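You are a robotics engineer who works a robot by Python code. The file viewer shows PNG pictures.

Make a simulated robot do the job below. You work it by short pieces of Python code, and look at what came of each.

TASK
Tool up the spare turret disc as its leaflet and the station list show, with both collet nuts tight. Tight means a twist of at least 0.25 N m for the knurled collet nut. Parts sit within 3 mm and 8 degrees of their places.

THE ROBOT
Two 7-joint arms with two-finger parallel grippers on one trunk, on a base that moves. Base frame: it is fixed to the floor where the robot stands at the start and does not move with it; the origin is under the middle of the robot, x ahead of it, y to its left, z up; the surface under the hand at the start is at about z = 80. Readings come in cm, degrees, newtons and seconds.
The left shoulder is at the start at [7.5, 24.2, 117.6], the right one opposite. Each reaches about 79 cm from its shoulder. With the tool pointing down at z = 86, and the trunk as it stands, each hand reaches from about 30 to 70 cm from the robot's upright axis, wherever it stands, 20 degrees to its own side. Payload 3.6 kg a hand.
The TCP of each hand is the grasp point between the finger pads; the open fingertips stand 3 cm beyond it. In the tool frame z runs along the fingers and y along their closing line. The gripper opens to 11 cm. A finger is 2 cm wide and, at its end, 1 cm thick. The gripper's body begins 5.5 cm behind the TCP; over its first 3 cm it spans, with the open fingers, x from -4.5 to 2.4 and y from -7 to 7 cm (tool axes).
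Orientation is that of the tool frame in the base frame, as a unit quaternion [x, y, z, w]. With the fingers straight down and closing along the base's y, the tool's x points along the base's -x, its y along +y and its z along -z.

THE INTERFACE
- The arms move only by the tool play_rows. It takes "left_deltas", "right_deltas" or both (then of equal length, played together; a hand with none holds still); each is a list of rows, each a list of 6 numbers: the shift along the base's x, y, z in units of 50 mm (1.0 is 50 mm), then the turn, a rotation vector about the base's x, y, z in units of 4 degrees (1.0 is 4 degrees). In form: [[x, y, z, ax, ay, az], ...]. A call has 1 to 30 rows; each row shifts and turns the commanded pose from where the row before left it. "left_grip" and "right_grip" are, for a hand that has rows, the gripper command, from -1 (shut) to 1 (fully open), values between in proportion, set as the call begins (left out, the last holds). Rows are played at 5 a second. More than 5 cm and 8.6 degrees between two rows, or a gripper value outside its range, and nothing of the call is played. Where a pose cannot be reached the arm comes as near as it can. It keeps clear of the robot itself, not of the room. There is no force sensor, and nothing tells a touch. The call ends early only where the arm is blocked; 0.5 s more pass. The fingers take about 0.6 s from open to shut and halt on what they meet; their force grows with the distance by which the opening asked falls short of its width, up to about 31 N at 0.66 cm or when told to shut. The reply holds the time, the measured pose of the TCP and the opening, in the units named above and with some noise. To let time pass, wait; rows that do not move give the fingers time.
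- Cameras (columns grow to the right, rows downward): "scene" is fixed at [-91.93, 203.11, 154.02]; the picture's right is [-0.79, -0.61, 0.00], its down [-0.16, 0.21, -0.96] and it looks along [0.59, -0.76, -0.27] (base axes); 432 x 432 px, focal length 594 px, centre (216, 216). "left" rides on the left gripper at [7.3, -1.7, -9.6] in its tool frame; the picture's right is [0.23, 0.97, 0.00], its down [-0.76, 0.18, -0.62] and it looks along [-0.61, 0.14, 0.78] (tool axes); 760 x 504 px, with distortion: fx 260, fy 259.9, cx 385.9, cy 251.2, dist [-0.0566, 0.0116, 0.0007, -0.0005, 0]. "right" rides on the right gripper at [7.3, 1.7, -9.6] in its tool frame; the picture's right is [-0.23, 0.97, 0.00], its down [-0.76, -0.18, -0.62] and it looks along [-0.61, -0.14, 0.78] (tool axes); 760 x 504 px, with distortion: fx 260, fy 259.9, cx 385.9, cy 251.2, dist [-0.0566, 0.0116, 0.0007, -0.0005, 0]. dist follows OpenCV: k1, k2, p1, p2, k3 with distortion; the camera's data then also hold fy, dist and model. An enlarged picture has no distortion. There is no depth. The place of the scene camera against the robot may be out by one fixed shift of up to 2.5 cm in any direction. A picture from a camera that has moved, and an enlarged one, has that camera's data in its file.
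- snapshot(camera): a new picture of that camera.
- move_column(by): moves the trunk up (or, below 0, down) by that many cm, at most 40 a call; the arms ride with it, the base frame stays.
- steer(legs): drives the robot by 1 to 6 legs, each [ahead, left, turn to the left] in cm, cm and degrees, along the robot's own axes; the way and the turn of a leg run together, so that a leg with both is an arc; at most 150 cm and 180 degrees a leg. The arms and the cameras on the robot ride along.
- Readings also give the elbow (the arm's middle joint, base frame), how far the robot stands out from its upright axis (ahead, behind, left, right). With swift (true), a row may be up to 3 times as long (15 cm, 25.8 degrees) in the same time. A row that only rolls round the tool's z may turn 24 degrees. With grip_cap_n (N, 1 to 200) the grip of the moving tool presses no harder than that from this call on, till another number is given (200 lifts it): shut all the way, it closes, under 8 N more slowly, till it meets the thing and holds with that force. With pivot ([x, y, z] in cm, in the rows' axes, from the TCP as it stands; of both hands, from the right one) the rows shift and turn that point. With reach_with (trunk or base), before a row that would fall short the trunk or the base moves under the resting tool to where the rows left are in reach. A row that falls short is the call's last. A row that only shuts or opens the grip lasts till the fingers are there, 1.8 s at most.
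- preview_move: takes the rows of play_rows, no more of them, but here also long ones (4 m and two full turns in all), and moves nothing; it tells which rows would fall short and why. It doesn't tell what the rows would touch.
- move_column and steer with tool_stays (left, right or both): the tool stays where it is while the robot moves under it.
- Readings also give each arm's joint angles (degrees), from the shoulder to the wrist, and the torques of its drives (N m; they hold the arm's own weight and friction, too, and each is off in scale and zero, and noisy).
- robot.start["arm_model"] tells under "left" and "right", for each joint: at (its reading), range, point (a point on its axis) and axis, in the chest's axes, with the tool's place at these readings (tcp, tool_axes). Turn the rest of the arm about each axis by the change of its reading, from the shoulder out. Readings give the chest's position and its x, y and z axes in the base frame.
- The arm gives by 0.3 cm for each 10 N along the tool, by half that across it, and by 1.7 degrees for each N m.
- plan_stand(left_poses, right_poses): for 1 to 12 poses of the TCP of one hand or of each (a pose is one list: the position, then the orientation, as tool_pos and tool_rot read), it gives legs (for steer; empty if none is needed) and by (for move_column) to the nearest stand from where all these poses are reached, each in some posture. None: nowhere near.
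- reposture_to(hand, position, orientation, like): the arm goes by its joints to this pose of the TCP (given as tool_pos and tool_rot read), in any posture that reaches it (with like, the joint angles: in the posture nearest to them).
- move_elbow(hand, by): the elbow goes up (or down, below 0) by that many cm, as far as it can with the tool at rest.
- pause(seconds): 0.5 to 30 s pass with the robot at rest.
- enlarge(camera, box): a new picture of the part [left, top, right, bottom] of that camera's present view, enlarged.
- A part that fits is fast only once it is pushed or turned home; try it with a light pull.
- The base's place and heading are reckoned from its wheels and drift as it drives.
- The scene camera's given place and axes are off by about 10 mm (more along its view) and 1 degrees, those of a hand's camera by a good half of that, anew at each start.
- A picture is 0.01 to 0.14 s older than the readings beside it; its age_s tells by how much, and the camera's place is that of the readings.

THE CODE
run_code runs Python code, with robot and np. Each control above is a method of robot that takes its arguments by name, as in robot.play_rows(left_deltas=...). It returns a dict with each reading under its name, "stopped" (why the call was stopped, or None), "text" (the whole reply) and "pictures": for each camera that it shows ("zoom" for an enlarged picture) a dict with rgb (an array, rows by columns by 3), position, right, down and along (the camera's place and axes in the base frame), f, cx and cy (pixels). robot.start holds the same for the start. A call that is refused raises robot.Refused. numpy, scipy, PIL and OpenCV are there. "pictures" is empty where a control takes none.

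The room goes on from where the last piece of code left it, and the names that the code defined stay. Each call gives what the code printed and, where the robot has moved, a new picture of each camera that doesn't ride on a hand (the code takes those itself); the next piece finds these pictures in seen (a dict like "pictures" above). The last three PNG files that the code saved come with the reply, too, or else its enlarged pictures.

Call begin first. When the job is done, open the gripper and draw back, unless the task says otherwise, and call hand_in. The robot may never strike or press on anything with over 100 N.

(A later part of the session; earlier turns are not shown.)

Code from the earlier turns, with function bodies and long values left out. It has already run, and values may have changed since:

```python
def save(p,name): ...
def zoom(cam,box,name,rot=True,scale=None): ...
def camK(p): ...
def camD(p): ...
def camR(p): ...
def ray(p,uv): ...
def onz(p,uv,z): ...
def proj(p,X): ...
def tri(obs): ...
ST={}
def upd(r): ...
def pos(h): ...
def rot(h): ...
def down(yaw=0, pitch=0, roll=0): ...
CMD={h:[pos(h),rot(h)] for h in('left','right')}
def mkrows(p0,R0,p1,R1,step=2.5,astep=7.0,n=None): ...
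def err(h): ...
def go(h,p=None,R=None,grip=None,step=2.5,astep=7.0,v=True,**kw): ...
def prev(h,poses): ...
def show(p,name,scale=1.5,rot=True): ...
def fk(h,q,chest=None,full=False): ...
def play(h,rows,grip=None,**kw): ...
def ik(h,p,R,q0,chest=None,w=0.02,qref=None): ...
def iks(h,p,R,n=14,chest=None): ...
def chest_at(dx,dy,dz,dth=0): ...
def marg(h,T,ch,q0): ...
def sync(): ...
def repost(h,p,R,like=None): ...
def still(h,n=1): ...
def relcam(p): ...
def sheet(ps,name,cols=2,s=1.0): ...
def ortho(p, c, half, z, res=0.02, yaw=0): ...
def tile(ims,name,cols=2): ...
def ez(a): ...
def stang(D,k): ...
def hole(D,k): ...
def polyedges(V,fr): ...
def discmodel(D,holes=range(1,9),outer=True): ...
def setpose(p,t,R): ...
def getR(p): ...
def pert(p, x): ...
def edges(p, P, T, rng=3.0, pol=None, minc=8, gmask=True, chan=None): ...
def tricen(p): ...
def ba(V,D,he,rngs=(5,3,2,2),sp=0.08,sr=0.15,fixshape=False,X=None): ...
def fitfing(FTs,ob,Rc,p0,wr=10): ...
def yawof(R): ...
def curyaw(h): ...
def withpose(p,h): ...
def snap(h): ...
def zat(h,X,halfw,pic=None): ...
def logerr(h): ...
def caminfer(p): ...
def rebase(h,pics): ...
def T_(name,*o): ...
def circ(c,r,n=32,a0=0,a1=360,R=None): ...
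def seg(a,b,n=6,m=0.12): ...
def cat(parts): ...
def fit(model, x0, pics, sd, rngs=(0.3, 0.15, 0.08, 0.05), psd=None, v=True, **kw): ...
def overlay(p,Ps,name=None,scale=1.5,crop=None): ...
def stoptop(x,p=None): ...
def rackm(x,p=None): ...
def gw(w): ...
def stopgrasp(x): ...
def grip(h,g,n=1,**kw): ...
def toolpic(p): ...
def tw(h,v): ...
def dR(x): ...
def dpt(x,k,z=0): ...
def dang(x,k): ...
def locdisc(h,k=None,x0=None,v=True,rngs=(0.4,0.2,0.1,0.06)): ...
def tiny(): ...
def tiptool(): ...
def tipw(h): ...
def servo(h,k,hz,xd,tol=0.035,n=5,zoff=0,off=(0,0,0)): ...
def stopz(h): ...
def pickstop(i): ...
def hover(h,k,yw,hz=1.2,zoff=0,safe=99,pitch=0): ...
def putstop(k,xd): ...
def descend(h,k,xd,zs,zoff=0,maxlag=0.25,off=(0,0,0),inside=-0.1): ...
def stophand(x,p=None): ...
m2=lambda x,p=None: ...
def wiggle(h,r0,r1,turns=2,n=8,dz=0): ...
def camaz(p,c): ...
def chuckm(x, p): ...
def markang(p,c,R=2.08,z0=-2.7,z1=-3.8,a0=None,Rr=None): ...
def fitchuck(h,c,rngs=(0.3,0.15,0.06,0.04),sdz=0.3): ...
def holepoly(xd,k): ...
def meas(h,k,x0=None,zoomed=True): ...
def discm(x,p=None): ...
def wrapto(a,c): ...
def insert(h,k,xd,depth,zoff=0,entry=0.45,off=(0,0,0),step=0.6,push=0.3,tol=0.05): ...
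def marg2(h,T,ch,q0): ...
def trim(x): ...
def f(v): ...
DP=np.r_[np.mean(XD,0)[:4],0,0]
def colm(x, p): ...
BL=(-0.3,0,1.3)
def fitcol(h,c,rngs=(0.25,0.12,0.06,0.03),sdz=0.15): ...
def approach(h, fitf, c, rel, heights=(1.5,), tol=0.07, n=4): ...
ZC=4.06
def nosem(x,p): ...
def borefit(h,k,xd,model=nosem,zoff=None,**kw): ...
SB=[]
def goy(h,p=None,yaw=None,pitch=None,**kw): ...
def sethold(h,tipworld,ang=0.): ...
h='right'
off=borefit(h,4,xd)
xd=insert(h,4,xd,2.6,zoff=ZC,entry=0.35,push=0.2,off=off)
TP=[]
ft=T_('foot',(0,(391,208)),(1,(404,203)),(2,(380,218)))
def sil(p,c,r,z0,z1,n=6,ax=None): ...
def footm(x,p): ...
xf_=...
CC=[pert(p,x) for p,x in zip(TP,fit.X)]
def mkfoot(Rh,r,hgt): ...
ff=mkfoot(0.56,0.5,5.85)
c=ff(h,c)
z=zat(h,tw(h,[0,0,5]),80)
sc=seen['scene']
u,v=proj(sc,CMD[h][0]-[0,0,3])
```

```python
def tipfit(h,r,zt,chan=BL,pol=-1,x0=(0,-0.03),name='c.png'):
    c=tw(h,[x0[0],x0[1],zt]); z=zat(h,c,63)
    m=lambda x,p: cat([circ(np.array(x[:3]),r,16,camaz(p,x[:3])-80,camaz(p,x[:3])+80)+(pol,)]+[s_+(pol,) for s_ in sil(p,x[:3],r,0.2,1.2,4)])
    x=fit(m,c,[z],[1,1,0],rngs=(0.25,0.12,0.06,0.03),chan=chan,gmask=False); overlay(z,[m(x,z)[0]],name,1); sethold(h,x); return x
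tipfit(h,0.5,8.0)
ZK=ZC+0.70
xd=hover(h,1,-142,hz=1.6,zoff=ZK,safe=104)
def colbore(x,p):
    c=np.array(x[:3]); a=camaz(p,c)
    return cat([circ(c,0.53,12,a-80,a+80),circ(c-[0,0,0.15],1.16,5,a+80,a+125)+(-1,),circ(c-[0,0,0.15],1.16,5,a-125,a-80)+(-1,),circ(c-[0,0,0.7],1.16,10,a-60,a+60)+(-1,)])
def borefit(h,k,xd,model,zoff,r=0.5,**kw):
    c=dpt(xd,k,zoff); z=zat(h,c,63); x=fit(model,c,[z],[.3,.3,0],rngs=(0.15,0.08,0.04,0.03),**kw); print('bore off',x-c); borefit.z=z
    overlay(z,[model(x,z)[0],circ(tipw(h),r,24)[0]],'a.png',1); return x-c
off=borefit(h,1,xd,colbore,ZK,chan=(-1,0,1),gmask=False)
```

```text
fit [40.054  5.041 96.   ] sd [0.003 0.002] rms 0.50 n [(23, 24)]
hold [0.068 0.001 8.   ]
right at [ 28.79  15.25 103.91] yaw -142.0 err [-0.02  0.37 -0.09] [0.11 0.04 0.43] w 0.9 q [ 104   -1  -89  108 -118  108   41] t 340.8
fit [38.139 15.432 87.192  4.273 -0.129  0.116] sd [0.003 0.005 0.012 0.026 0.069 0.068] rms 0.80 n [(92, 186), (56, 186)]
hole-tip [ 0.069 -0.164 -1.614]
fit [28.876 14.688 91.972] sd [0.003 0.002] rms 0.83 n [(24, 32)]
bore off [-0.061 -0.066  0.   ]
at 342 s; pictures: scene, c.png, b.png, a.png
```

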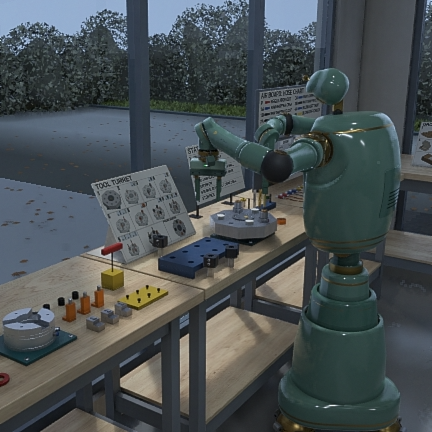

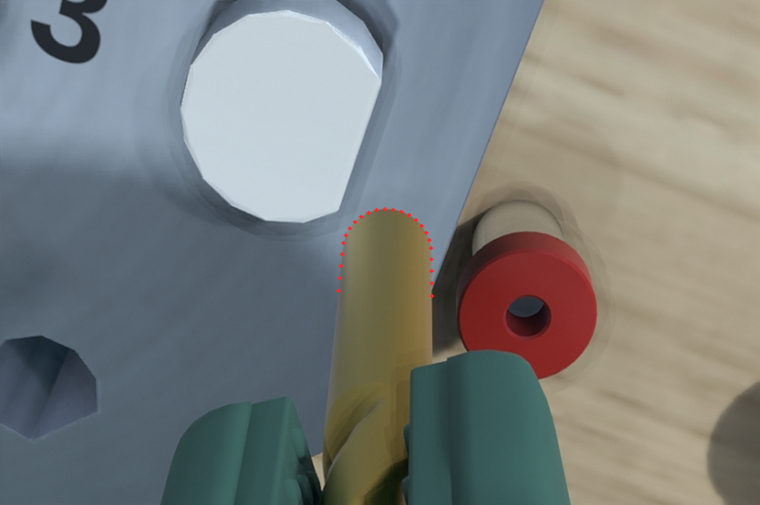

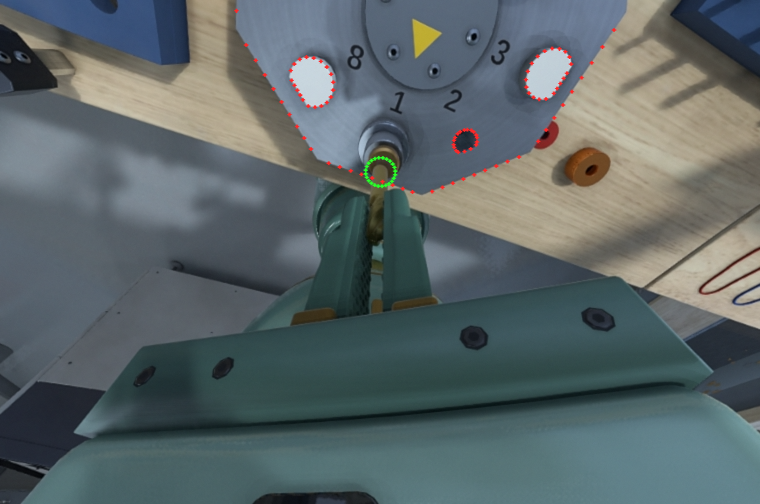

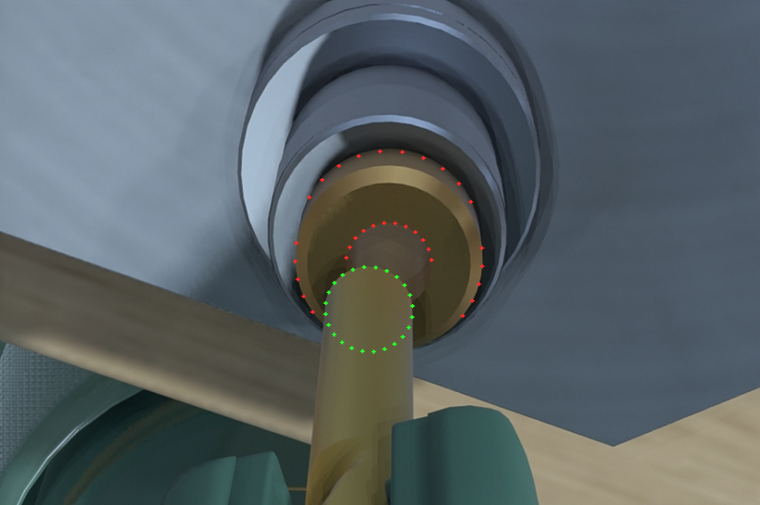

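```python
def insert(h,k,xd,depth,zoff=0,entry=0.45,off=(0,0,0),step=0.6,push=0.3,tol=0.05,maxlag=0.4):
    xd=servo(h,k,0.3,xd,tol=tol,n=3,zoff=zoff,off=off); zfree=dpt(xd,k,zoff)[2]
    def st():
        nonlocal xd
        xd=meas(h,k,xd); e=tipw(h)-dpt(xd,k,zoff)-off; lag=e[2]-(tipw(h)[2]-zfree)
        print('  tip-hole',np.round(e,2),'lag %.2f'%lag,'read err',np.round(err(h)[0],2),'w',ST[h+'_width']); return e,lag
    e=tipw(h)-dpt(xd,k,zoff)-off; hz=0.25; wig=0
    while e[2]>-entry:
        d=np.r_[-0.8*np.clip(e[:2],-.1,.1)*(e[2]>-entry+0.3),0]; hz-=0.2; d[2]=zfree+hz-tipw(h)[2]
        go(h,CMD[h][0]+d,step=0.5,v=False); e,lag=st()
        while lag>0.16 and e[2]>-entry:
            if wig>=3: print('  NOT IN'); insert.ok=False; return xd
            wiggle(h,0.03+0.03*wig,0.09+0.03*wig); wig+=1; print('  wiggled'); e,lag=st()
    while hz>-depth-push+1e-6:
        hz=max(hz-step,-depth-push) if hz<=-depth+0.25 else max(hz-step,-depth+0.2)
        go(h,CMD[h][0]*[1,1,0]+[0,0,CMD[h][0][2]+zfree+hz-tipw(h)[2]],step=0.5,v=False); e,lag=st()
        if lag>maxlag: break
    insert.ok=e[2]<-depth+0.12; insert.lag=lag; insert.e=e; print('seated' if insert.ok else 'stopped at',e[2]); return xd
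xd=insert(h,1,xd,4.4,zoff=ZK,entry=0.35,push=0.0,off=off,step=0.35,maxlag=0.25,tol=0.04)
z=zat(h,dpt(xd,1,ZK),70); show(z,'a.png',1,rot=False)
sc=seen['scene']; u,v=proj(sc,dpt(DP,1,5)); zoom('scene',[int(u)-16,int(v)-20,int(u)+16,int(v)+12],'c.png',rot=False,scale=1.2);
```

```text
servo left over [-0.034  0.098 -0.028] yaw -33.71 tilt [-0.05  0.02]
  servo left over [-0.056  0.017  0.145] yaw -33.7 tilt [-0.21  0.14]
  servo left over [-0.066 -0.066 -0.023] yaw -33.76 tilt [-0.07  0.12]
  tip-hole [ 0.04 -0.04  0.03] lag -0.02 read err [ 0.12  0.04 -0.08] w 0.9
  tip-hole [ 0.05 -0.02 -0.2 ] lag -0.05 read err [ 0.06 -0.08  0.08] w 0.9
  tip-hole [ 0.05 -0.01 -0.35] lag 0.00 read err [0.13 0.12 0.11] w 0.9
  tip-hole [ 0.01 -0.02 -0.6 ] lag -0.05 read err [ 0.07  0.1  -0.04] w 0.9
  tip-hole [-0.04 -0.05 -0.99] lag -0.09 read err [ 0.03  0.1  -0.11] w 0.9
  tip-hole [-0.05 -0.06 -1.37] lag -0.12 read err [-0.02  0.04 -0.18] w 0.9
  tip-hole [-0.06 -0.06 -1.74] lag -0.14 read err [ 0.03 -0.03 -0.08] w 0.9
  tip-hole [-0.04 -0.03 -2.11] lag -0.16 read err [ 0.04  0.07 -0.09] w 0.9
  tip-hole [-0.01 -0.07 -2.43] lag -0.13 read err [ 0.11 -0.08 -0.26] w 0.9
  tip-hole [-0.04 -0.08 -2.72] lag -0.07 read err [-0.02 -0.03 -0.05] w 0.9
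  tip-hole [-0.03 -0.07 -3.08] lag -0.08 read err [-0.01  0.06 -0.13] w 0.9
  tip-hole [-0.03 -0.06 -3.44] lag -0.09 read err [0.01 0.03 0.01] w 0.9
  tip-hole [-0.03 -0.06 -3.48] lag 0.22 read err [-0.    0.01  0.32] w 0.9
  tip-hole [-0.05 -0.05 -3.5 ] lag 0.55 read err [-0.    0.02  0.61] w 0.9
stopped at -3.4960768908883892
at 352 s; pictures: scene, a.png, c.png
```

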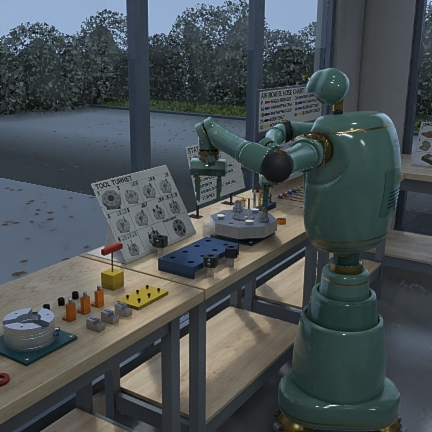

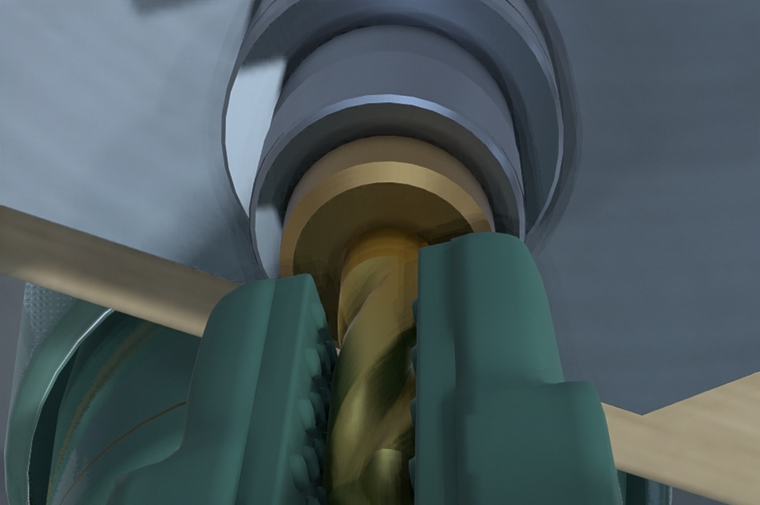

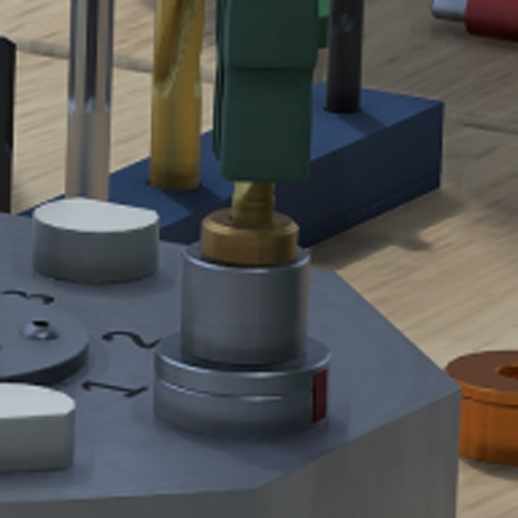

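```python
goy(h,CMD[h][0]+[0,0,0.5],v=False); grip(h,gw(2.6),n=2); goy(h,CMD[h][0]*[1,1,0]+[0,0,103],step=1.5)
c=np.array([52.62,-26.85,86.45]); ff=mkfoot(0.56,0.5,4.0)
goy(h,[52.6,-26.85,100],-85); goy(h,[52.6,-26.85,93],v=False); play(h,[[0]*6]); c=ff(h,c,rngs=(0.4,0.25,0.12,0.06,0.03)); z1=ff.z
overlay(ff.z,[ff.m,c[None]],'a.png',1)
```

```text
grip 2.61 err [-0.18 -0.04  0.01]
right at [ 28.69  14.78 103.07] yaw -142.0 err [0.04 0.04 0.07] [ 0.   -0.    0.28] w 2.61 q [ 103    0  -90  108 -120  108   41] t 354.6
right at [ 52.88 -26.87  99.8 ] yaw -85.0 err [ 0.28 -0.02 -0.2 ] [ 0.08 -0.08  0.27] w 2.61 q [ 113   57 -112   91 -112   97  -88] t 359.5
 tool [ 52.56  -26.712  86.45 ] rel [ 0.141 -0.028  6.55 ] n 20
at 361 s; pictures: scene, a.png
```

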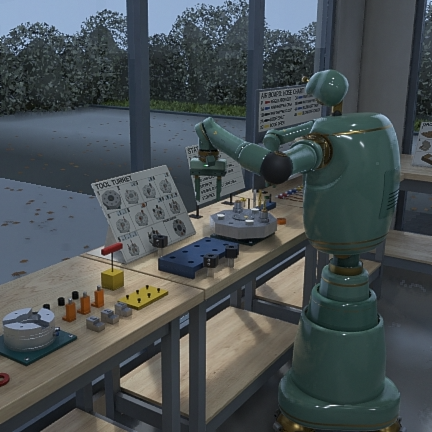

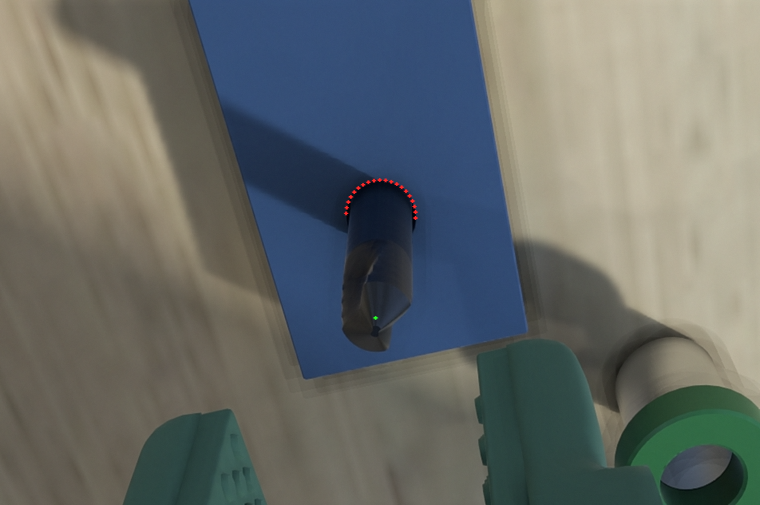

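```python
c=approach(h,ff,c,np.array([0,-0.03,0.95]),heights=(3.0,1.2))
grip(h,gw(1.5),n=2); grip(h,-1,grip_cap_n=5); grip(h,-1,n=2,grip_cap_n=200); c=ff(h,c)
goy(h,CMD[h][0]+[0,0,3],step=0.6); goy(h,CMD[h][0]*[1,1,0]+[0,0,103])
goy(h,[43,-2,103],-30)
tipfit(h,0.5,6.9,chan=None,pol=-1)
xd=hover(h,4,-30,hz=1.6,zoff=ZK,safe=103)
off=borefit(h,4,xd,colbore,ZK,chan=(-1,0,1),gmask=False)
sc=seen['scene']; u,v=proj(sc,dpt(DP,4,7)); zoom('scene',[int(u)-16,int(v)-20,int(u)+16,int(v)+12],'b.png',rot=False,scale=1.2);
```

```text
tool [ 52.615 -26.84   86.45 ] rel [-0.132  0.014  3.95 ] n 20
 tool [ 52.542 -26.974  86.45 ] rel [-0.127 -0.115  2.15 ] n 20
 tool [ 52.492 -26.947  86.45 ] rel [ 0.031 -0.077  0.95 ] n 19
grip 1.48 err [ 0.09  0.03 -0.15]
grip 0.94 err [ 0.09 -0.01 -0.16]
grip 0.88 err [ 0.12  0.15 -0.22]
 tool [ 52.454 -26.941  86.45 ] rel [ 0.04  -0.114  0.95 ] n 17
right at [ 52.61 -27.06  90.34] yaw -85.0 err [ 0.04 -0.09 -0.06] [-0.08  0.08  0.11] w 0.88 q [ 100   56 -111   88 -113   84  -82] t 366.7
right at [ 52.82 -26.86 103.13] yaw -85.0 err [0.25 0.11 0.13] [-0.08  0.08  0.11] w 0.88 q [ 117   57 -112   91 -111  101  -90] t 368.5
right at [ 43.01  -1.92 103.03] yaw -30.0 err [0.01 0.08 0.03] [-0.02  0.36 -0.13] w 0.88 q [ 114   31 -104  109 -108   96  -98] t 371.2
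fit [42.907 -1.977 96.1  ] sd [0.003 0.003] rms 0.80 n [(22, 24)]
hold [ 0.092 -0.027  6.9  ]
right at [ 45.22   9.71 103.18] yaw -30.0 err [0.03 0.09 0.18] [0.14 0.08 0.09] w 0.88 q [ 112    9 -102   87 -106   97  -99] t 372.7
fit [37.954 15.658 87.388  4.548  0.209 -0.255] sd [0.004 0.004 0.011 0.025 0.074 0.065] rms 0.81 n [(89, 186), (58, 186)]
hole-tip [-0.138  0.006 -1.43 ]
fit [44.992  9.633 92.157] sd [0.003 0.003] rms 0.92 n [(31, 32)]
bore off [ 0.03  -0.014  0.   ]
at 374 s; pictures: scene, c.png, a.png, b.png
```

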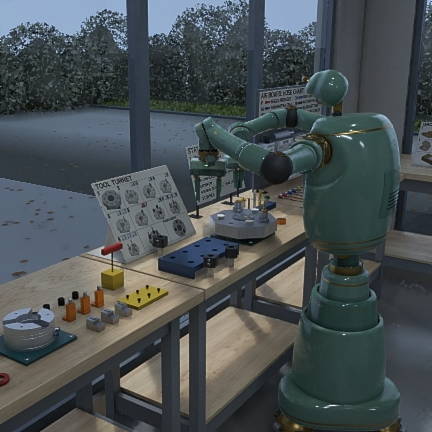

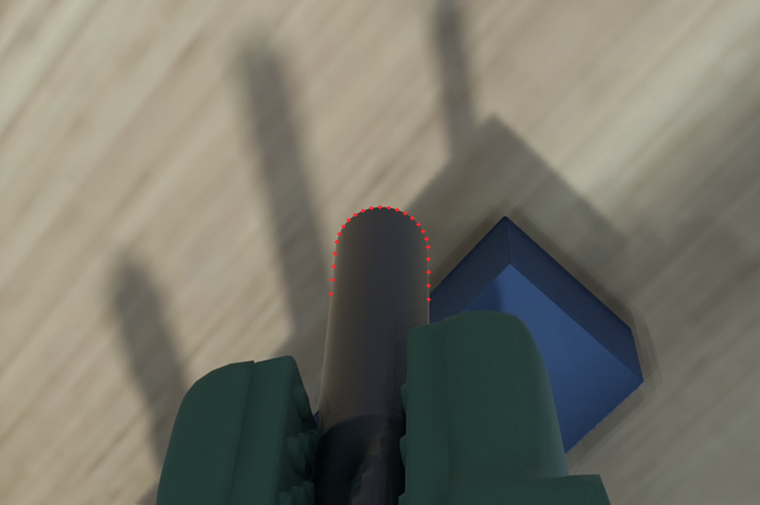

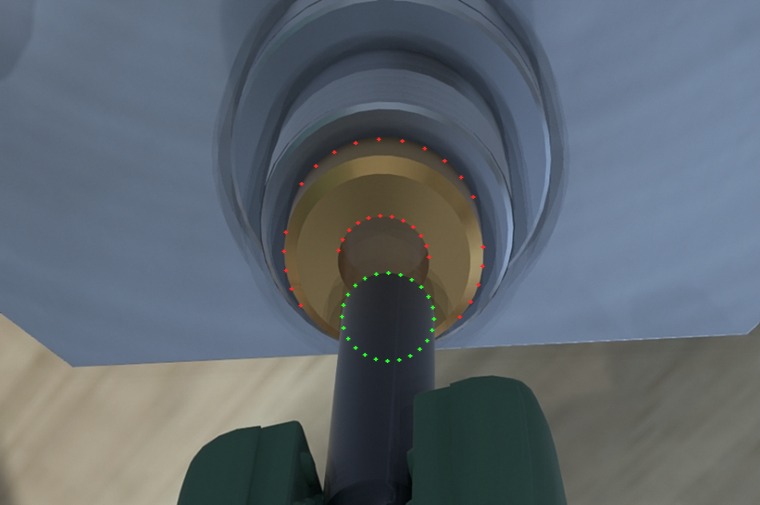

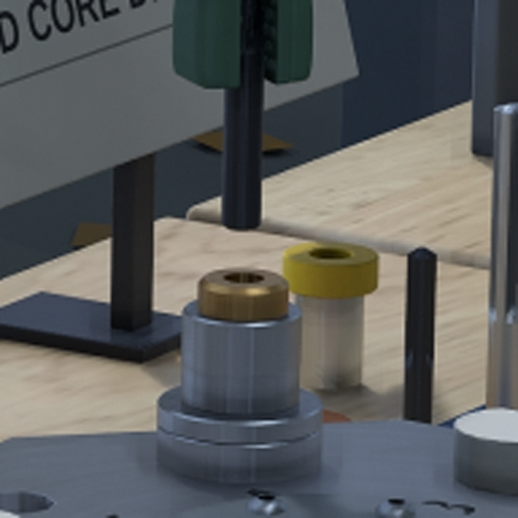

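```python
xd=insert(h,4,xd,3.5,zoff=ZK,entry=0.35,push=0.25,off=off,step=0.5,maxlag=0.3,tol=0.04)
assert insert.ok
goy(h,CMD[h][0]+[0,0,0.2],v=False); grip(h,gw(2.6),n=2); goy(h,CMD[h][0]*[1,1,0]+[0,0,103],step=1.5)
NP=[]
for p,y in(([36,-8,97],-150),([35.3,-9,94],-30),([35.3,-9,88],-30)):
    goy(h,p,y,0,grip=gw(6.4)); play(h,[[0]*6]); NP.append(zat(h,[35.3,-9,81],70))
sheet(NP,'a.png')
sc=seen['scene']; zoom('scene',[262,205,298,241],'b.png',rot=False,scale=1.5);
```

```text
servo left over [-0.031 -0.026  0.078] yaw -10.45 tilt [ 0.28 -0.2 ]
  servo left over [ 0.014  0.009 -0.084] yaw -10.46 tilt [ 0.21 -0.19]
  tip-hole [ 0.02 -0.12  0.12] lag 0.07 read err [ 0.15 -0.11 -0.05] w 0.88
  tip-hole [-0.05  0.06 -0.16] lag -0.01 read err [ 0.22 -0.05 -0.06] w 0.88
  tip-hole [-0.07  0.02 -0.31] lag 0.04 read err [ 0.05 -0.04  0.03] w 0.88
  tip-hole [-0.08  0.05 -0.57] lag -0.02 read err [-0.03  0.08 -0.06] w 0.88
  tip-hole [-0.07  0.02 -0.98] lag 0.07 read err [ 0.06 -0.13  0.07] w 0.88
  tip-hole [-0.11  0.01 -1.45] lag 0.10 read err [-0.06 -0.15  0.08] w 0.88
  tip-hole [-0.1  -0.03 -1.95] lag 0.10 read err [ 0.1  -0.14 -0.14] w 0.88
  tip-hole [-0.08 -0.04 -2.54] lag 0.01 read err [ 0.04 -0.12 -0.14] w 0.88
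  tip-hole [-0.08 -0.01 -3.03] lag 0.02 read err [ 0.11 -0.18 -0.1 ] w 0.88
  tip-hole [-0.07 -0.01 -3.28] lag 0.02 read err [ 0.06 -0.21 -0.1 ] w 0.88
  tip-hole [-0.09 -0.03 -3.63] lag 0.12 read err [-0.   -0.19  0.03] w 0.88
seated -3.6267438312123943
grip 2.56 err [-0.01 -0.01  0.02]
right at [ 45.02   9.62 103.12] yaw -30.0 err [-0.03 -0.05  0.12] [-0.11  0.03 -0.02] w 2.56 q [ 112    9 -102   88 -105   97  -98] t 384.8
right at [36.2  -7.99 96.84] yaw -150.0 err [ 0.2   0.01 -0.16] [ 0.08  0.14 -0.09] w 6.36 q [  99   45  -97  129 -125  102   28] t 388.3
right at [35.39 -9.14 93.83] yaw -30.0 err [ 0.09 -0.14 -0.17] [0.03 0.11 0.2 ] w 6.36 q [ 109   44 -116  131 -120   85  -84] t 392.3
right at [35.15 -9.11 87.89] yaw -30.0 err [-0.15 -0.11 -0.11] [-0.05  0.25  0.09] w 6.36 q [ 100   42 -119  127 -128   80  -80] t 393.7
at 394 s; pictures: scene, a.png, b.png
```

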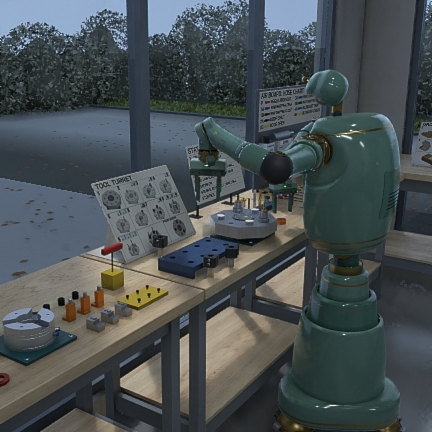

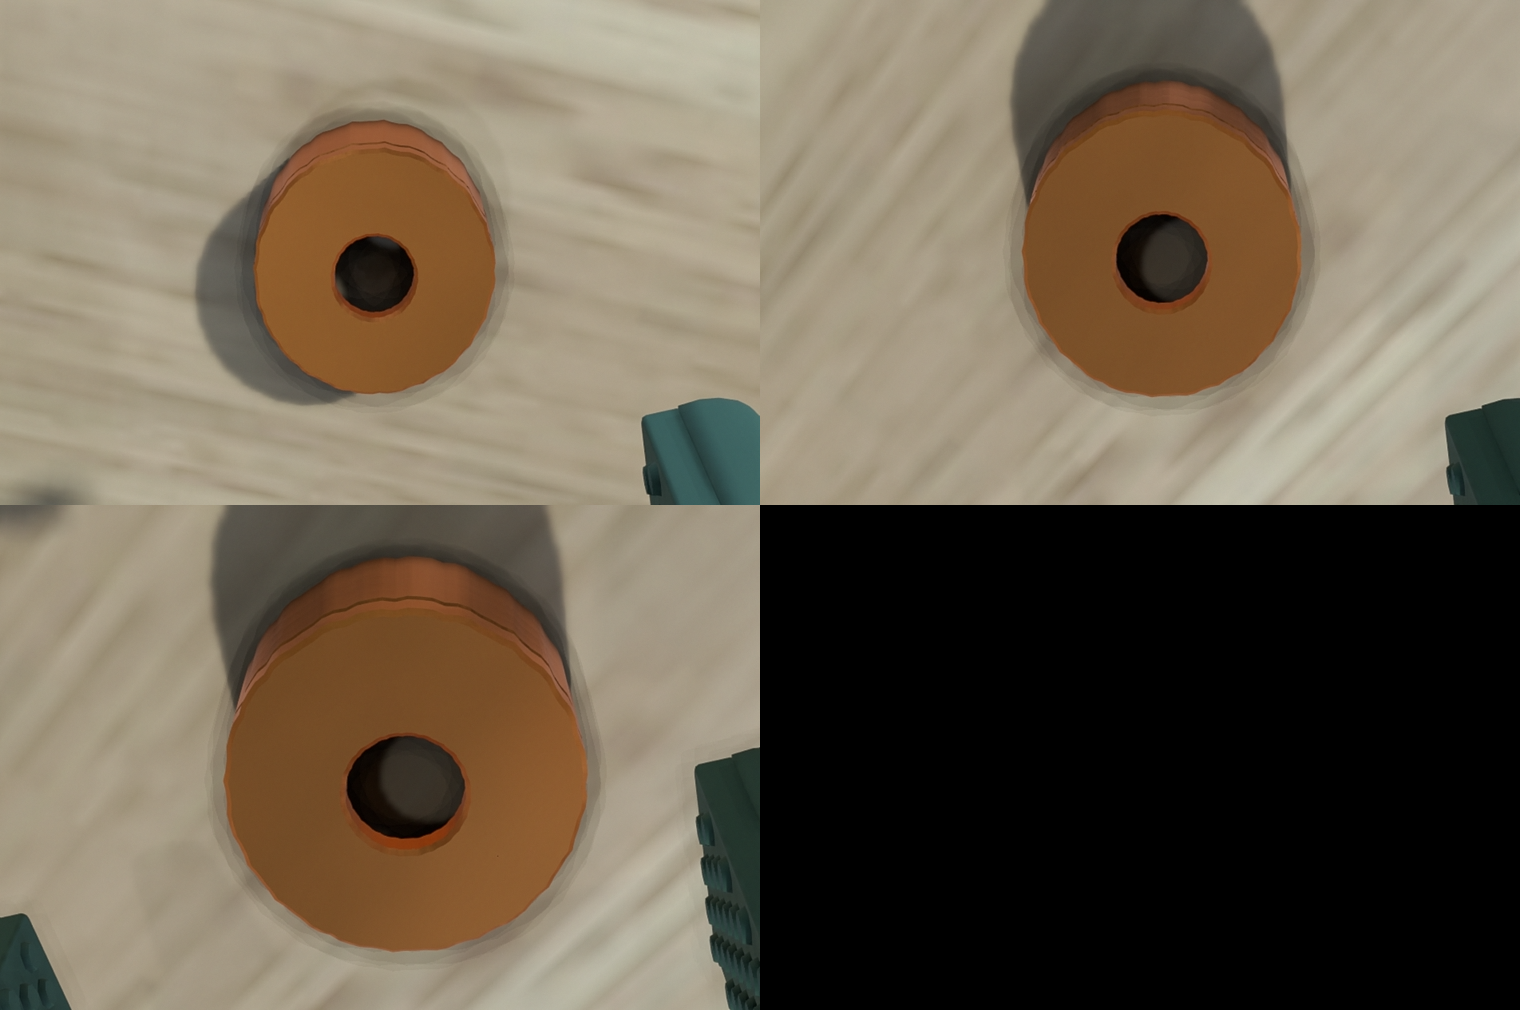

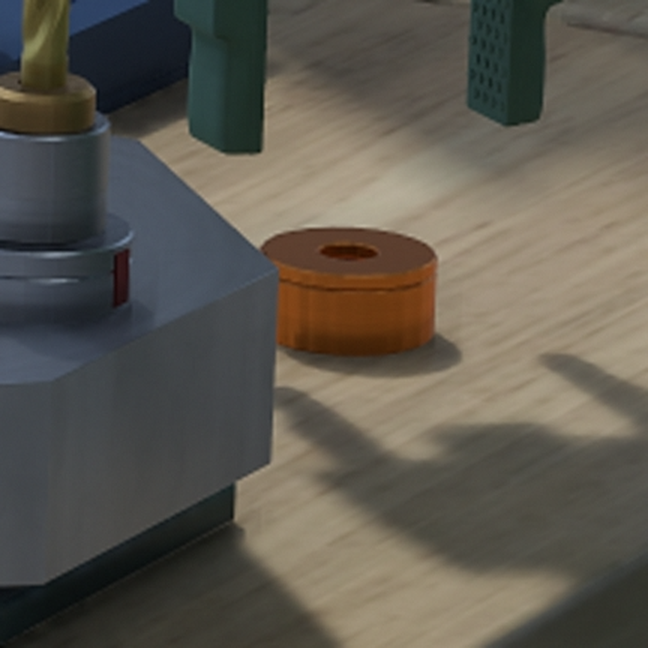

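```python
def nutm(x,p):
    c=np.array(x[:3]); a=camaz(p,c)
    return cat([circ(c-[0,0,0.05],x[3],10,a-70,a+70)+(-1,),circ(c-[0,0,0.06],x[4],22,a+88,a+272)+(-1,),circ(c-[0,0,x[5]],x[4],16,a-60,a+60)+(-1,)])
X,e=tri([(NP[0],(375,276)),(NP[1],(402,262)),(NP[2],(406,288))]); print(X,e)
NB=(-0.5,0,1.5)
def nutm(x,p):
    c=np.array(x[:3]); a=camaz(p,c)
    return cat([circ(c-[0,0,0.05],x[3],10,a-70,a+70)+(1,),circ(c-[0,0,0.06],x[4],22,a+88,a+272)+(-1,),circ(c-[0,0,x[5]],x[4],16,a-60,a+60)+(-1,)])
xn=fit(nutm,np.r_[X,0.7,2.1,2.0],NP,[1,1,1,.2,.2,.3],psd=(0.08,0.12),rngs=(0.25,0.12,0.08,0.04),chan=NB,gmask=False)
CC=[pert(p,x) for p,x in zip(NP,fit.X)]
tile([overlay(p,[nutm(xn,p)[0]],scale=0.8)[:,150:500] for p in CC],'a.png',3)
```

```text
[35.351 -8.686 82.154] [7.573920038808455, 8.730547611746744, 5.485755435555399]
fit [35.344 -8.71  82.133  0.666  2.075  1.904] sd [0.052 0.059 0.154 0.005 0.015 0.028] rms 0.94 n [(48, 48), (47, 48), (46, 48)]
at 394 s; pictures: a.png
```

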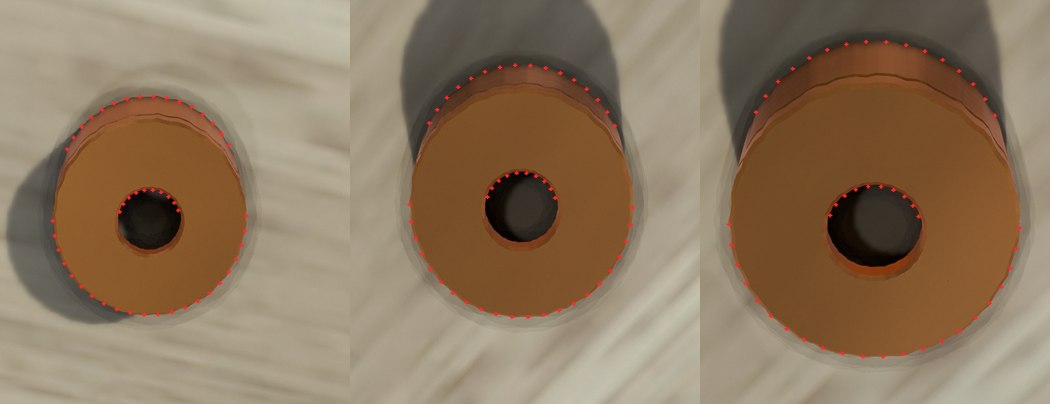

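```python
NUT=np.array([0.674,2.1,1.93])
def fitnut(h,c,rngs=(0.3,0.15,0.08,0.04),sdz=0.2,gm=False):
    z=zat(h,np.array(c)-[0,0,0.6],90); x=fit(nutm,np.r_[c,NUT],[z],[1,1,sdz,0,0,0],rngs=rngs,v=False,chan=NB,gmask=gm); fitnut.z=z
    print(' nut',x[:3],'rel',CMD[h][1].inv().apply(x[:3]-CMD[h][0]),'n',fit.obs[0][2].sum()); return x[:3]
c=fitnut(h,[35.4,-8.75,81.9])
c=approach(h,fitnut,c,np.array([0,-0.03,1.5]),heights=(1.6,))
for i in range(3):
    e=CMD[h][1].inv().apply(c-CMD[h][0])
    if abs(e[0])<0.04: break
    go(h,c-CMD[h][1].apply([0,-0.03,1.5]),v=False); c=fitnut(h,c)
grip(h,gw(4.7),n=2); grip(h,-1,grip_cap_n=6); grip(h,-1,n=2,grip_cap_n=200)
goy(h,CMD[h][0]+[0,0,3],step=1,v=False); goy(h,CMD[h][0]*[1,1,0]+[0,0,102.5])
c=fitnut(h,tw(h,[0,-0.03,1.5]),gm=True); overlay(fitnut.z,[nutm(np.r_[c,NUT],fitnut.z)[0]],'a.png',1)
sethold(h,c-[0,0,1.93])
xd=hover(h,1,-142,hz=5.8,zoff=ZC,safe=102.5)
sc=seen['scene']; u,v=proj(sc,dpt(DP,1,8)); zoom('scene',[int(u)-18,int(v)-22,int(u)+18,int(v)+14],'c.png',rot=False,scale=1.2);
```

```text
nut [35.51  -8.792 81.893] rel [-0.078  0.285  6.107] n 48
 nut [35.313 -8.679 81.918] rel [ 0.227 -0.03   3.074] n 47
 nut [35.193 -8.71  81.871] rel [ 0.089 -0.117  1.547] n 47
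 nut [35.128 -8.698 81.857] rel [ 0.062 -0.052  1.514] n 47
 nut [35.192 -8.671 81.823] rel [-0.042  0.025  1.534] n 48
 nut [35.225 -8.656 81.935] rel [-0.021 -0.001  1.388] n 47
grip 4.65 err [ 0.13 -0.16 -0.2 ]
grip 4.1 err [ 0.14 -0.02 -0.23]
grip 4.13 err [ 0.08 -0.16 -0.1 ]
right at [ 35.16  -8.7  102.52] yaw -30.0 err [-0.05 -0.06  0.02] [0.03 0.11 0.09] w 4.13 q [ 119   46 -108  132 -109   94  -90] t 402.8
 nut [ 35.186  -8.66  101.1  ] rel [ 0.01  -0.023  1.4  ] n 47
hold [ 0.01  -0.023  3.33 ]
right at [ 28.99  14.68 102.51] yaw -142.0 err [ 0.12 -0.21  0.01] [ 0.11 -0.33  0.07] w 4.05 q [ 104    0  -91  109 -118  106   43] t 406.0
fit [37.92  15.807 87.227  4.458 -0.242  0.355] sd [0.003 0.005 0.012 0.025 0.067 0.071] rms 0.84 n [(89, 186), (52, 186)]
hole-tip [-0.132  0.187 -5.74 ]
at 407 s; pictures: scene, a.png, b.png, c.png
```

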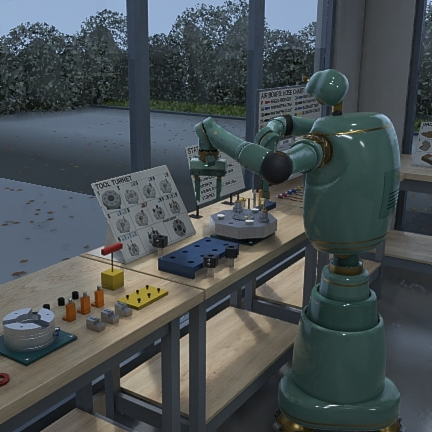

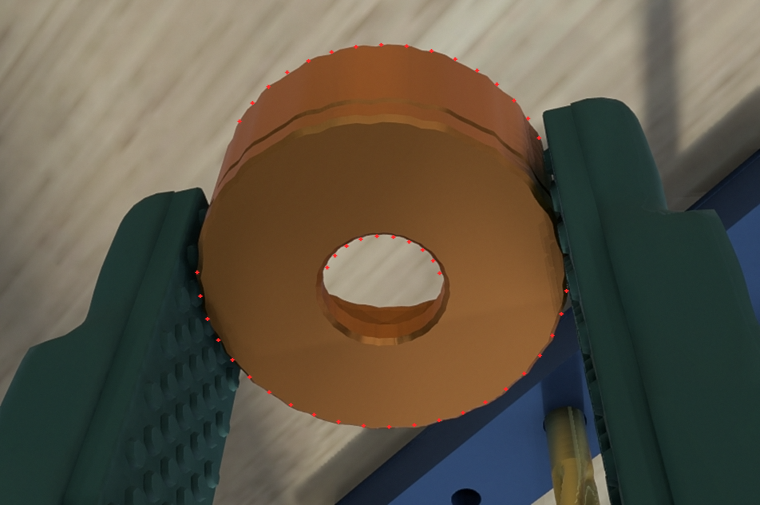

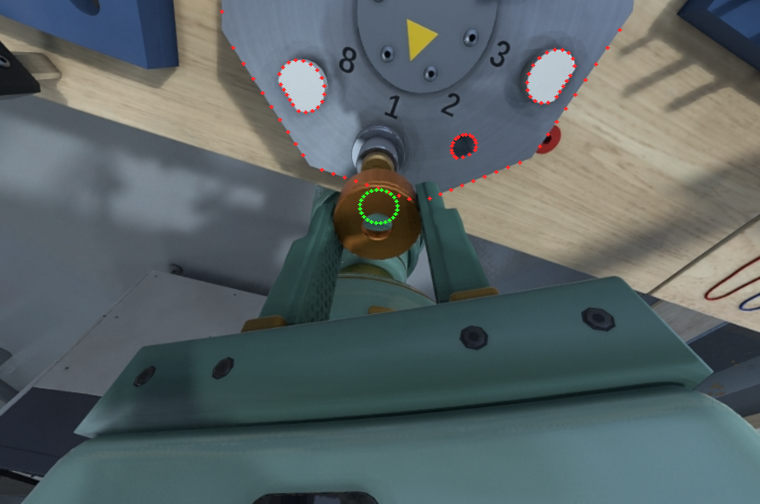

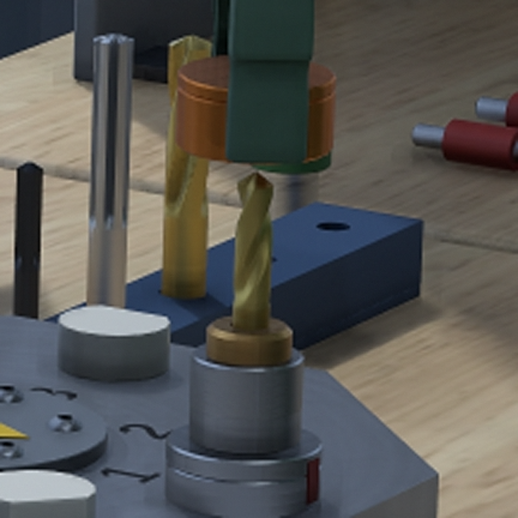

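```python
off=np.array([-0.07,-0.07,0])
xd=servo(h,1,4.2,xd,tol=0.05,n=3,zoff=ZC,off=off)
xd=descend(h,1,xd,[3.6,3.2,2.7,2.0,1.3,0.7,0.3],zoff=ZC,off=off,maxlag=0.2)
z=zat(h,tw(h,[0,0,2.5]),90); show(z,'a.png',1,rot=False)
zoom('scene',[int(u)-18,int(v)-16,int(u)+18,int(v)+20],'c.png',rot=False,scale=1.2);
print(ST['right_joint torques'])
```

```text
servo left over [ 0.015 -0.06   0.045] yaw -33.58 tilt [-0.17  0.31]
  servo left over [-0.024  0.062 -0.005] yaw -33.55 tilt [-0.25  0.34]
  servo left over [-0.04   0.034 -0.022] yaw -33.54 tilt [-0.2   0.33]
  cmd 3.60 tip-hole [0.08 0.13 3.61] lag 0.01 read err [ 0.19 -0.02 -0.02] w 4.05
  cmd 3.20 tip-hole [0.01 0.06 3.16] lag -0.04 read err [ 0.15 -0.12 -0.09] w 4.05
  cmd 2.70 tip-hole [-0.    0.05  2.69] lag -0.01 read err [0.2  0.05 0.02] w 4.05
  cmd 2.00 tip-hole [-0.1   0.    1.96] lag -0.04 read err [ 0.11  0.01 -0.06] w 4.05
  cmd 1.30 tip-hole [ 0.02 -0.1   1.27] lag -0.03 read err [ 0.31 -0.17 -0.06] w 4.05
  cmd 0.70 tip-hole [-0.04 -0.04  0.7 ] lag -0.00 read err [-0.05 -0.26 -0.02] w 4.05
  cmd 0.30 tip-hole [ 0.06 -0.02  0.29] lag -0.01 read err [ 0.18 -0.06 -0.05] w 4.05
[12.51, -0.05, 7.09, 1.44, -0.03, -0.06, 0.0]
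at 414 s; pictures: scene, a.png, c.png
```

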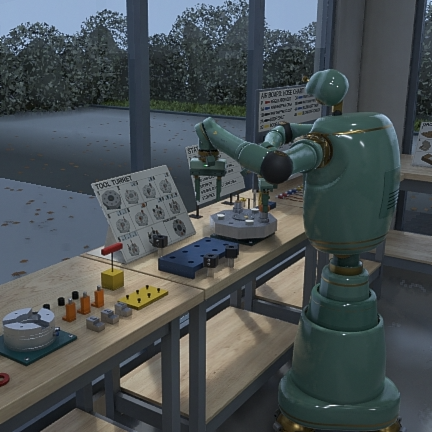

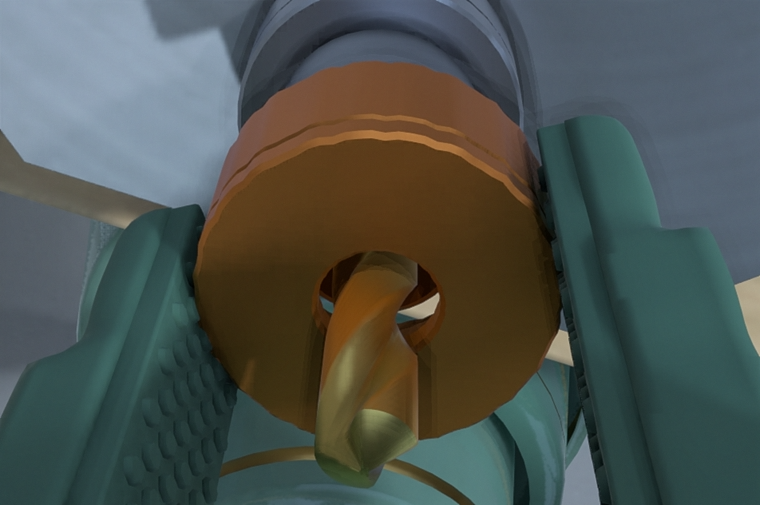

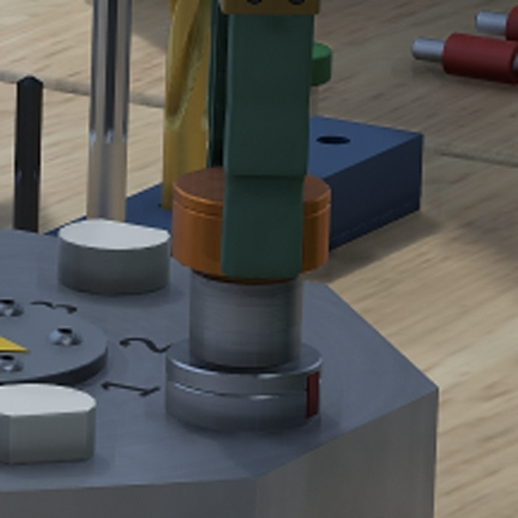

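```python
off=np.array([-0.03,-0.04,0])
xd=descend(h,1,xd,[0.1,-0.1,-0.3,-0.5,-0.7,-0.9],zoff=ZC,off=off,maxlag=0.16)
zoom('scene',[int(u)-18,int(v)-16,int(u)+18,int(v)+20],'c.png',rot=False,scale=1.2);
print(ST['right_joint torques'])
```

```text
cmd 0.10 tip-hole [ 0.01 -0.04  0.09] lag -0.01 read err [ 0.1  -0.19 -0.04] w 4.05
  cmd -0.10 tip-hole [-0.01  0.03 -0.18] lag -0.08 read err [ 0.17 -0.17 -0.04] w 4.05
  cmd -0.30 tip-hole [-0.    0.04 -0.18] lag 0.12 read err [ 0.19 -0.17  0.15] w 4.05
  cmd -0.50 tip-hole [ 0.    0.04 -0.18] lag 0.32 read err [ 0.19 -0.17  0.35] w 4.05
  held up
[10.09, -0.09, 4.34, 0.7, -0.07, -0.42, -0.12]
at 417 s; pictures: scene, c.png
```

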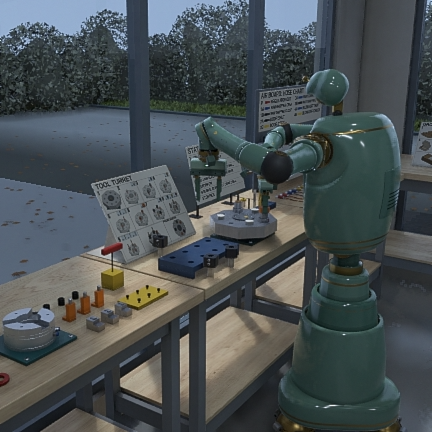

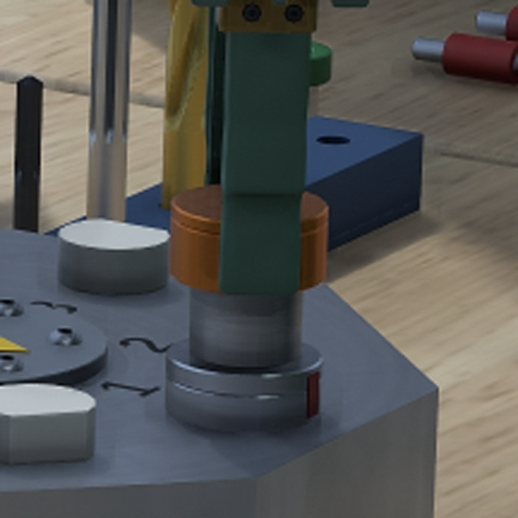

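```python
def nutstate(k):
    global xd
    xd=meas(h,k,xd); e=tipw(h)-dpt(xd,k,ZC); er=err(h)
    print('yaw %.0f'%curyaw(h),'nut-nose',np.round(e,2),'read err',np.round(er[0],2),np.round(er[1],2),'disc yaw %.2f'%xd[3],'tq',ST[h+'_joint torques'][4:],'j7',ST[h+'_joint angles'][6],'w',ST[h+'_width']); return e
goy(h,CMD[h][0]+[0,0,0.12],v=False); nutstate(1)
for i in range(4):
    goy(h,CMD[h][0]+[0,0,-0.015],curyaw(h)-30,v=False,astep=6); nutstate(1)
zoom('scene',[int(u)-18,int(v)-16,int(u)+18,int(v)+20],'c.png',rot=False,scale=1.2);
```

```text
yaw -142 nut-nose [-0.03 -0.   -0.18] read err [ 0.19 -0.16  0.23] [ 0.04 -0.11  0.07] disc yaw 4.48 tq [-0.03, -0.77, 0.06] j7 46.0 w 4.05
yaw -172 nut-nose [-0.05 -0.   -0.2 ] read err [ 0.15 -0.13  0.24] [ 0.13 -0.22  0.15] disc yaw 4.29 tq [0.28, -0.27, 0.07] j7 73.4 w 4.05
yaw -202 nut-nose [-0.05  0.   -0.24] read err [ 0.16 -0.04  0.26] [ 0.03 -0.47 -0.01] disc yaw 4.55 tq [0.55, -0.12, -0.16] j7 99.6 w 4.05
yaw -232 nut-nose [-0.07  0.01 -0.26] read err [ 0.19 -0.01  0.26] [ 0.   -0.26  0.3 ] disc yaw 4.28 tq [0.26, 0.08, 0.1] j7 125.4 w 4.05
yaw -262 nut-nose [-0.05  0.02 -0.28] read err [0.21 0.01 0.26] [-0.3  -0.35  0.11] disc yaw 4.27 tq [0.35, -0.13, 0.07] j7 150.6 w 4.05
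at 422 s; pictures: scene, c.png
```

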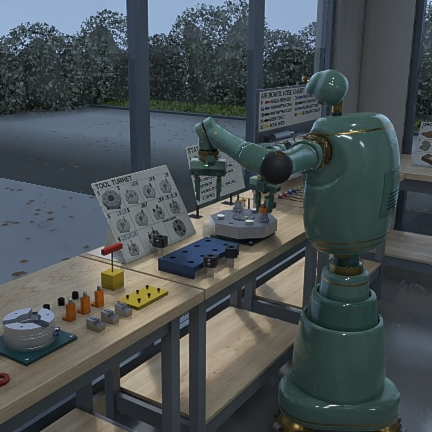

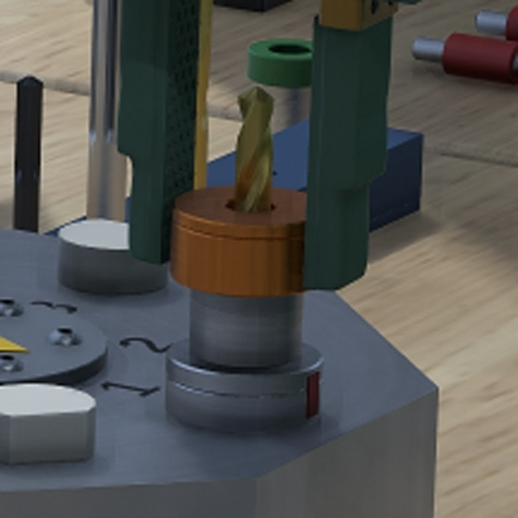

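```python
def regrip(k,yaw,cap=20):
    global xd
    grip(h,gw(5.3),n=2)
    goy(h,yaw=yaw,v=False,astep=8.5); xd=meas(h,k,xd)
    c=fitnut(h,tw(h,[0,0,1.4]),sdz=0.15,gm=True); print('   nut top above nose',c[2]-dpt(xd,k,ZC)[2])
    for i in range(3):
        e=CMD[h][1].inv().apply(c-CMD[h][0])-[0,-0.03,1.4]
        if np.linalg.norm(e[:2])<0.07 and abs(e[2])<0.15: break
        go(h,c-CMD[h][1].apply([0,-0.03,1.4]),v=False); c=fitnut(h,c,sdz=0.15,gm=True)
    grip(h,gw(4.6),n=1); grip(h,-1,n=2,grip_cap_n=cap)
    c=fitnut(h,c,sdz=0.15,gm=True); sethold(h,c-[0,0,1.93])
goy(h,CMD[h][0]+[0,0,0.22],v=False)
regrip(1,10,cap=16); nutstate(1)
for i in range(9):
    goy(h,CMD[h][0]+[0,0,-0.025],curyaw(h)-30,v=False,astep=6); nutstate(1)
    if abs(ST[h+'_joint torques'][6])>0.35 or err(h)[1][2]>0.9: break
show(fitnut.z,'a.png',0.7,rot=False)
zoom('scene',[int(u)-18,int(v)-16,int(u)+18,int(v)+20],'c.png',rot=False,scale=1.2);
```

```text
grip 5.35 err [-0.02 -0.07  0.  ]
 nut [28.861 14.991 93.026] rel [-0.201 -0.106  1.463] n 37
   nut top above nose 1.6863548866287204
 nut [28.933 14.996 93.033] rel [-0.071 -0.038  1.393] n 38
 nut [28.93  14.955 93.102] rel [ 0.01  -0.069  1.331] n 39
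grip 4.64 err [ 0.07 -0.05 -0.05]
grip 4.06 err [ 0.11 -0.08 -0.02]
 nut [28.902 14.993 93.08 ] rel [ 0.031 -0.028  1.354] n 38
hold [ 0.031 -0.028  3.284]
yaw 10 nut-nose [-0.01 -0.01 -0.23] read err [ 0.11 -0.08 -0.02] [-0.11 -0.01 -0.13] disc yaw 4.59 tq [-0.12, -0.34, -0.05] j7 -98.4 w 4.06
yaw -20 nut-nose [ 0.01 -0.03 -0.23] read err [ 0.01 -0.14 -0.06] [0.13 0.09 0.19] disc yaw 4.23 tq [0.33, 0.16, 0.03] j7 -69.1 w 4.05
yaw -50 nut-nose [-0.    0.01 -0.26] read err [-0.01 -0.14 -0.05] [-0.01  0.26  0.05] disc yaw 4.43 tq [-0.29, -0.3, 0.07] j7 -40.4 w 4.04
yaw -80 nut-nose [ 0.    0.01 -0.27] read err [-0.04 -0.15 -0.04] [0.16 0.01 0.07] disc yaw 4.35 tq [-0.33, -0.43, 0.09] j7 -11.7 w 4.04
yaw -110 nut-nose [-0.01  0.04 -0.29] read err [-0.07 -0.09 -0.01] [ 0.09  0.07 -0.2 ] disc yaw 4.65 tq [-0.27, -0.38, 0.03] j7 17.1 w 4.04
yaw -140 nut-nose [ 0.02  0.02 -0.29] read err [-0.08 -0.07  0.  ] [-0.04  0.11  0.13] disc yaw 4.38 tq [-0.86, -0.27, 0.1] j7 44.0 w 4.04
yaw -170 nut-nose [ 0.03  0.   -0.31] read err [-0.1  -0.04  0.01] [ 0.24 -0.09 -0.02] disc yaw 4.47 tq [-0.77, -0.31, 0.07] j7 71.4 w 4.04
yaw -200 nut-nose [ 0.02 -0.01 -0.35] read err [-0.11 -0.08  0.13] [ 0.15  0.21 -0.04] disc yaw 4.66 tq [-0.28, 0.03, 0.05] j7 98.3 w 4.04
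yaw -230 nut-nose [ 0.   -0.02 -0.38] read err [-0.09 -0.07  0.14] [ 0.1   0.21 -0.16] disc yaw 4.62 tq [-0.58, 0.19, -0.02] j7 124.5 w 4.04
yaw -260 nut-nose [-0.   -0.03 -0.4 ] read err [-0.07 -0.06  0.14] [-0.   -0.   -0.18] disc yaw 4.45 tq [-0.46, 0.13, 0.01] j7 149.1 w 4.04
at 445 s; pictures: scene, a.png, c.png
```

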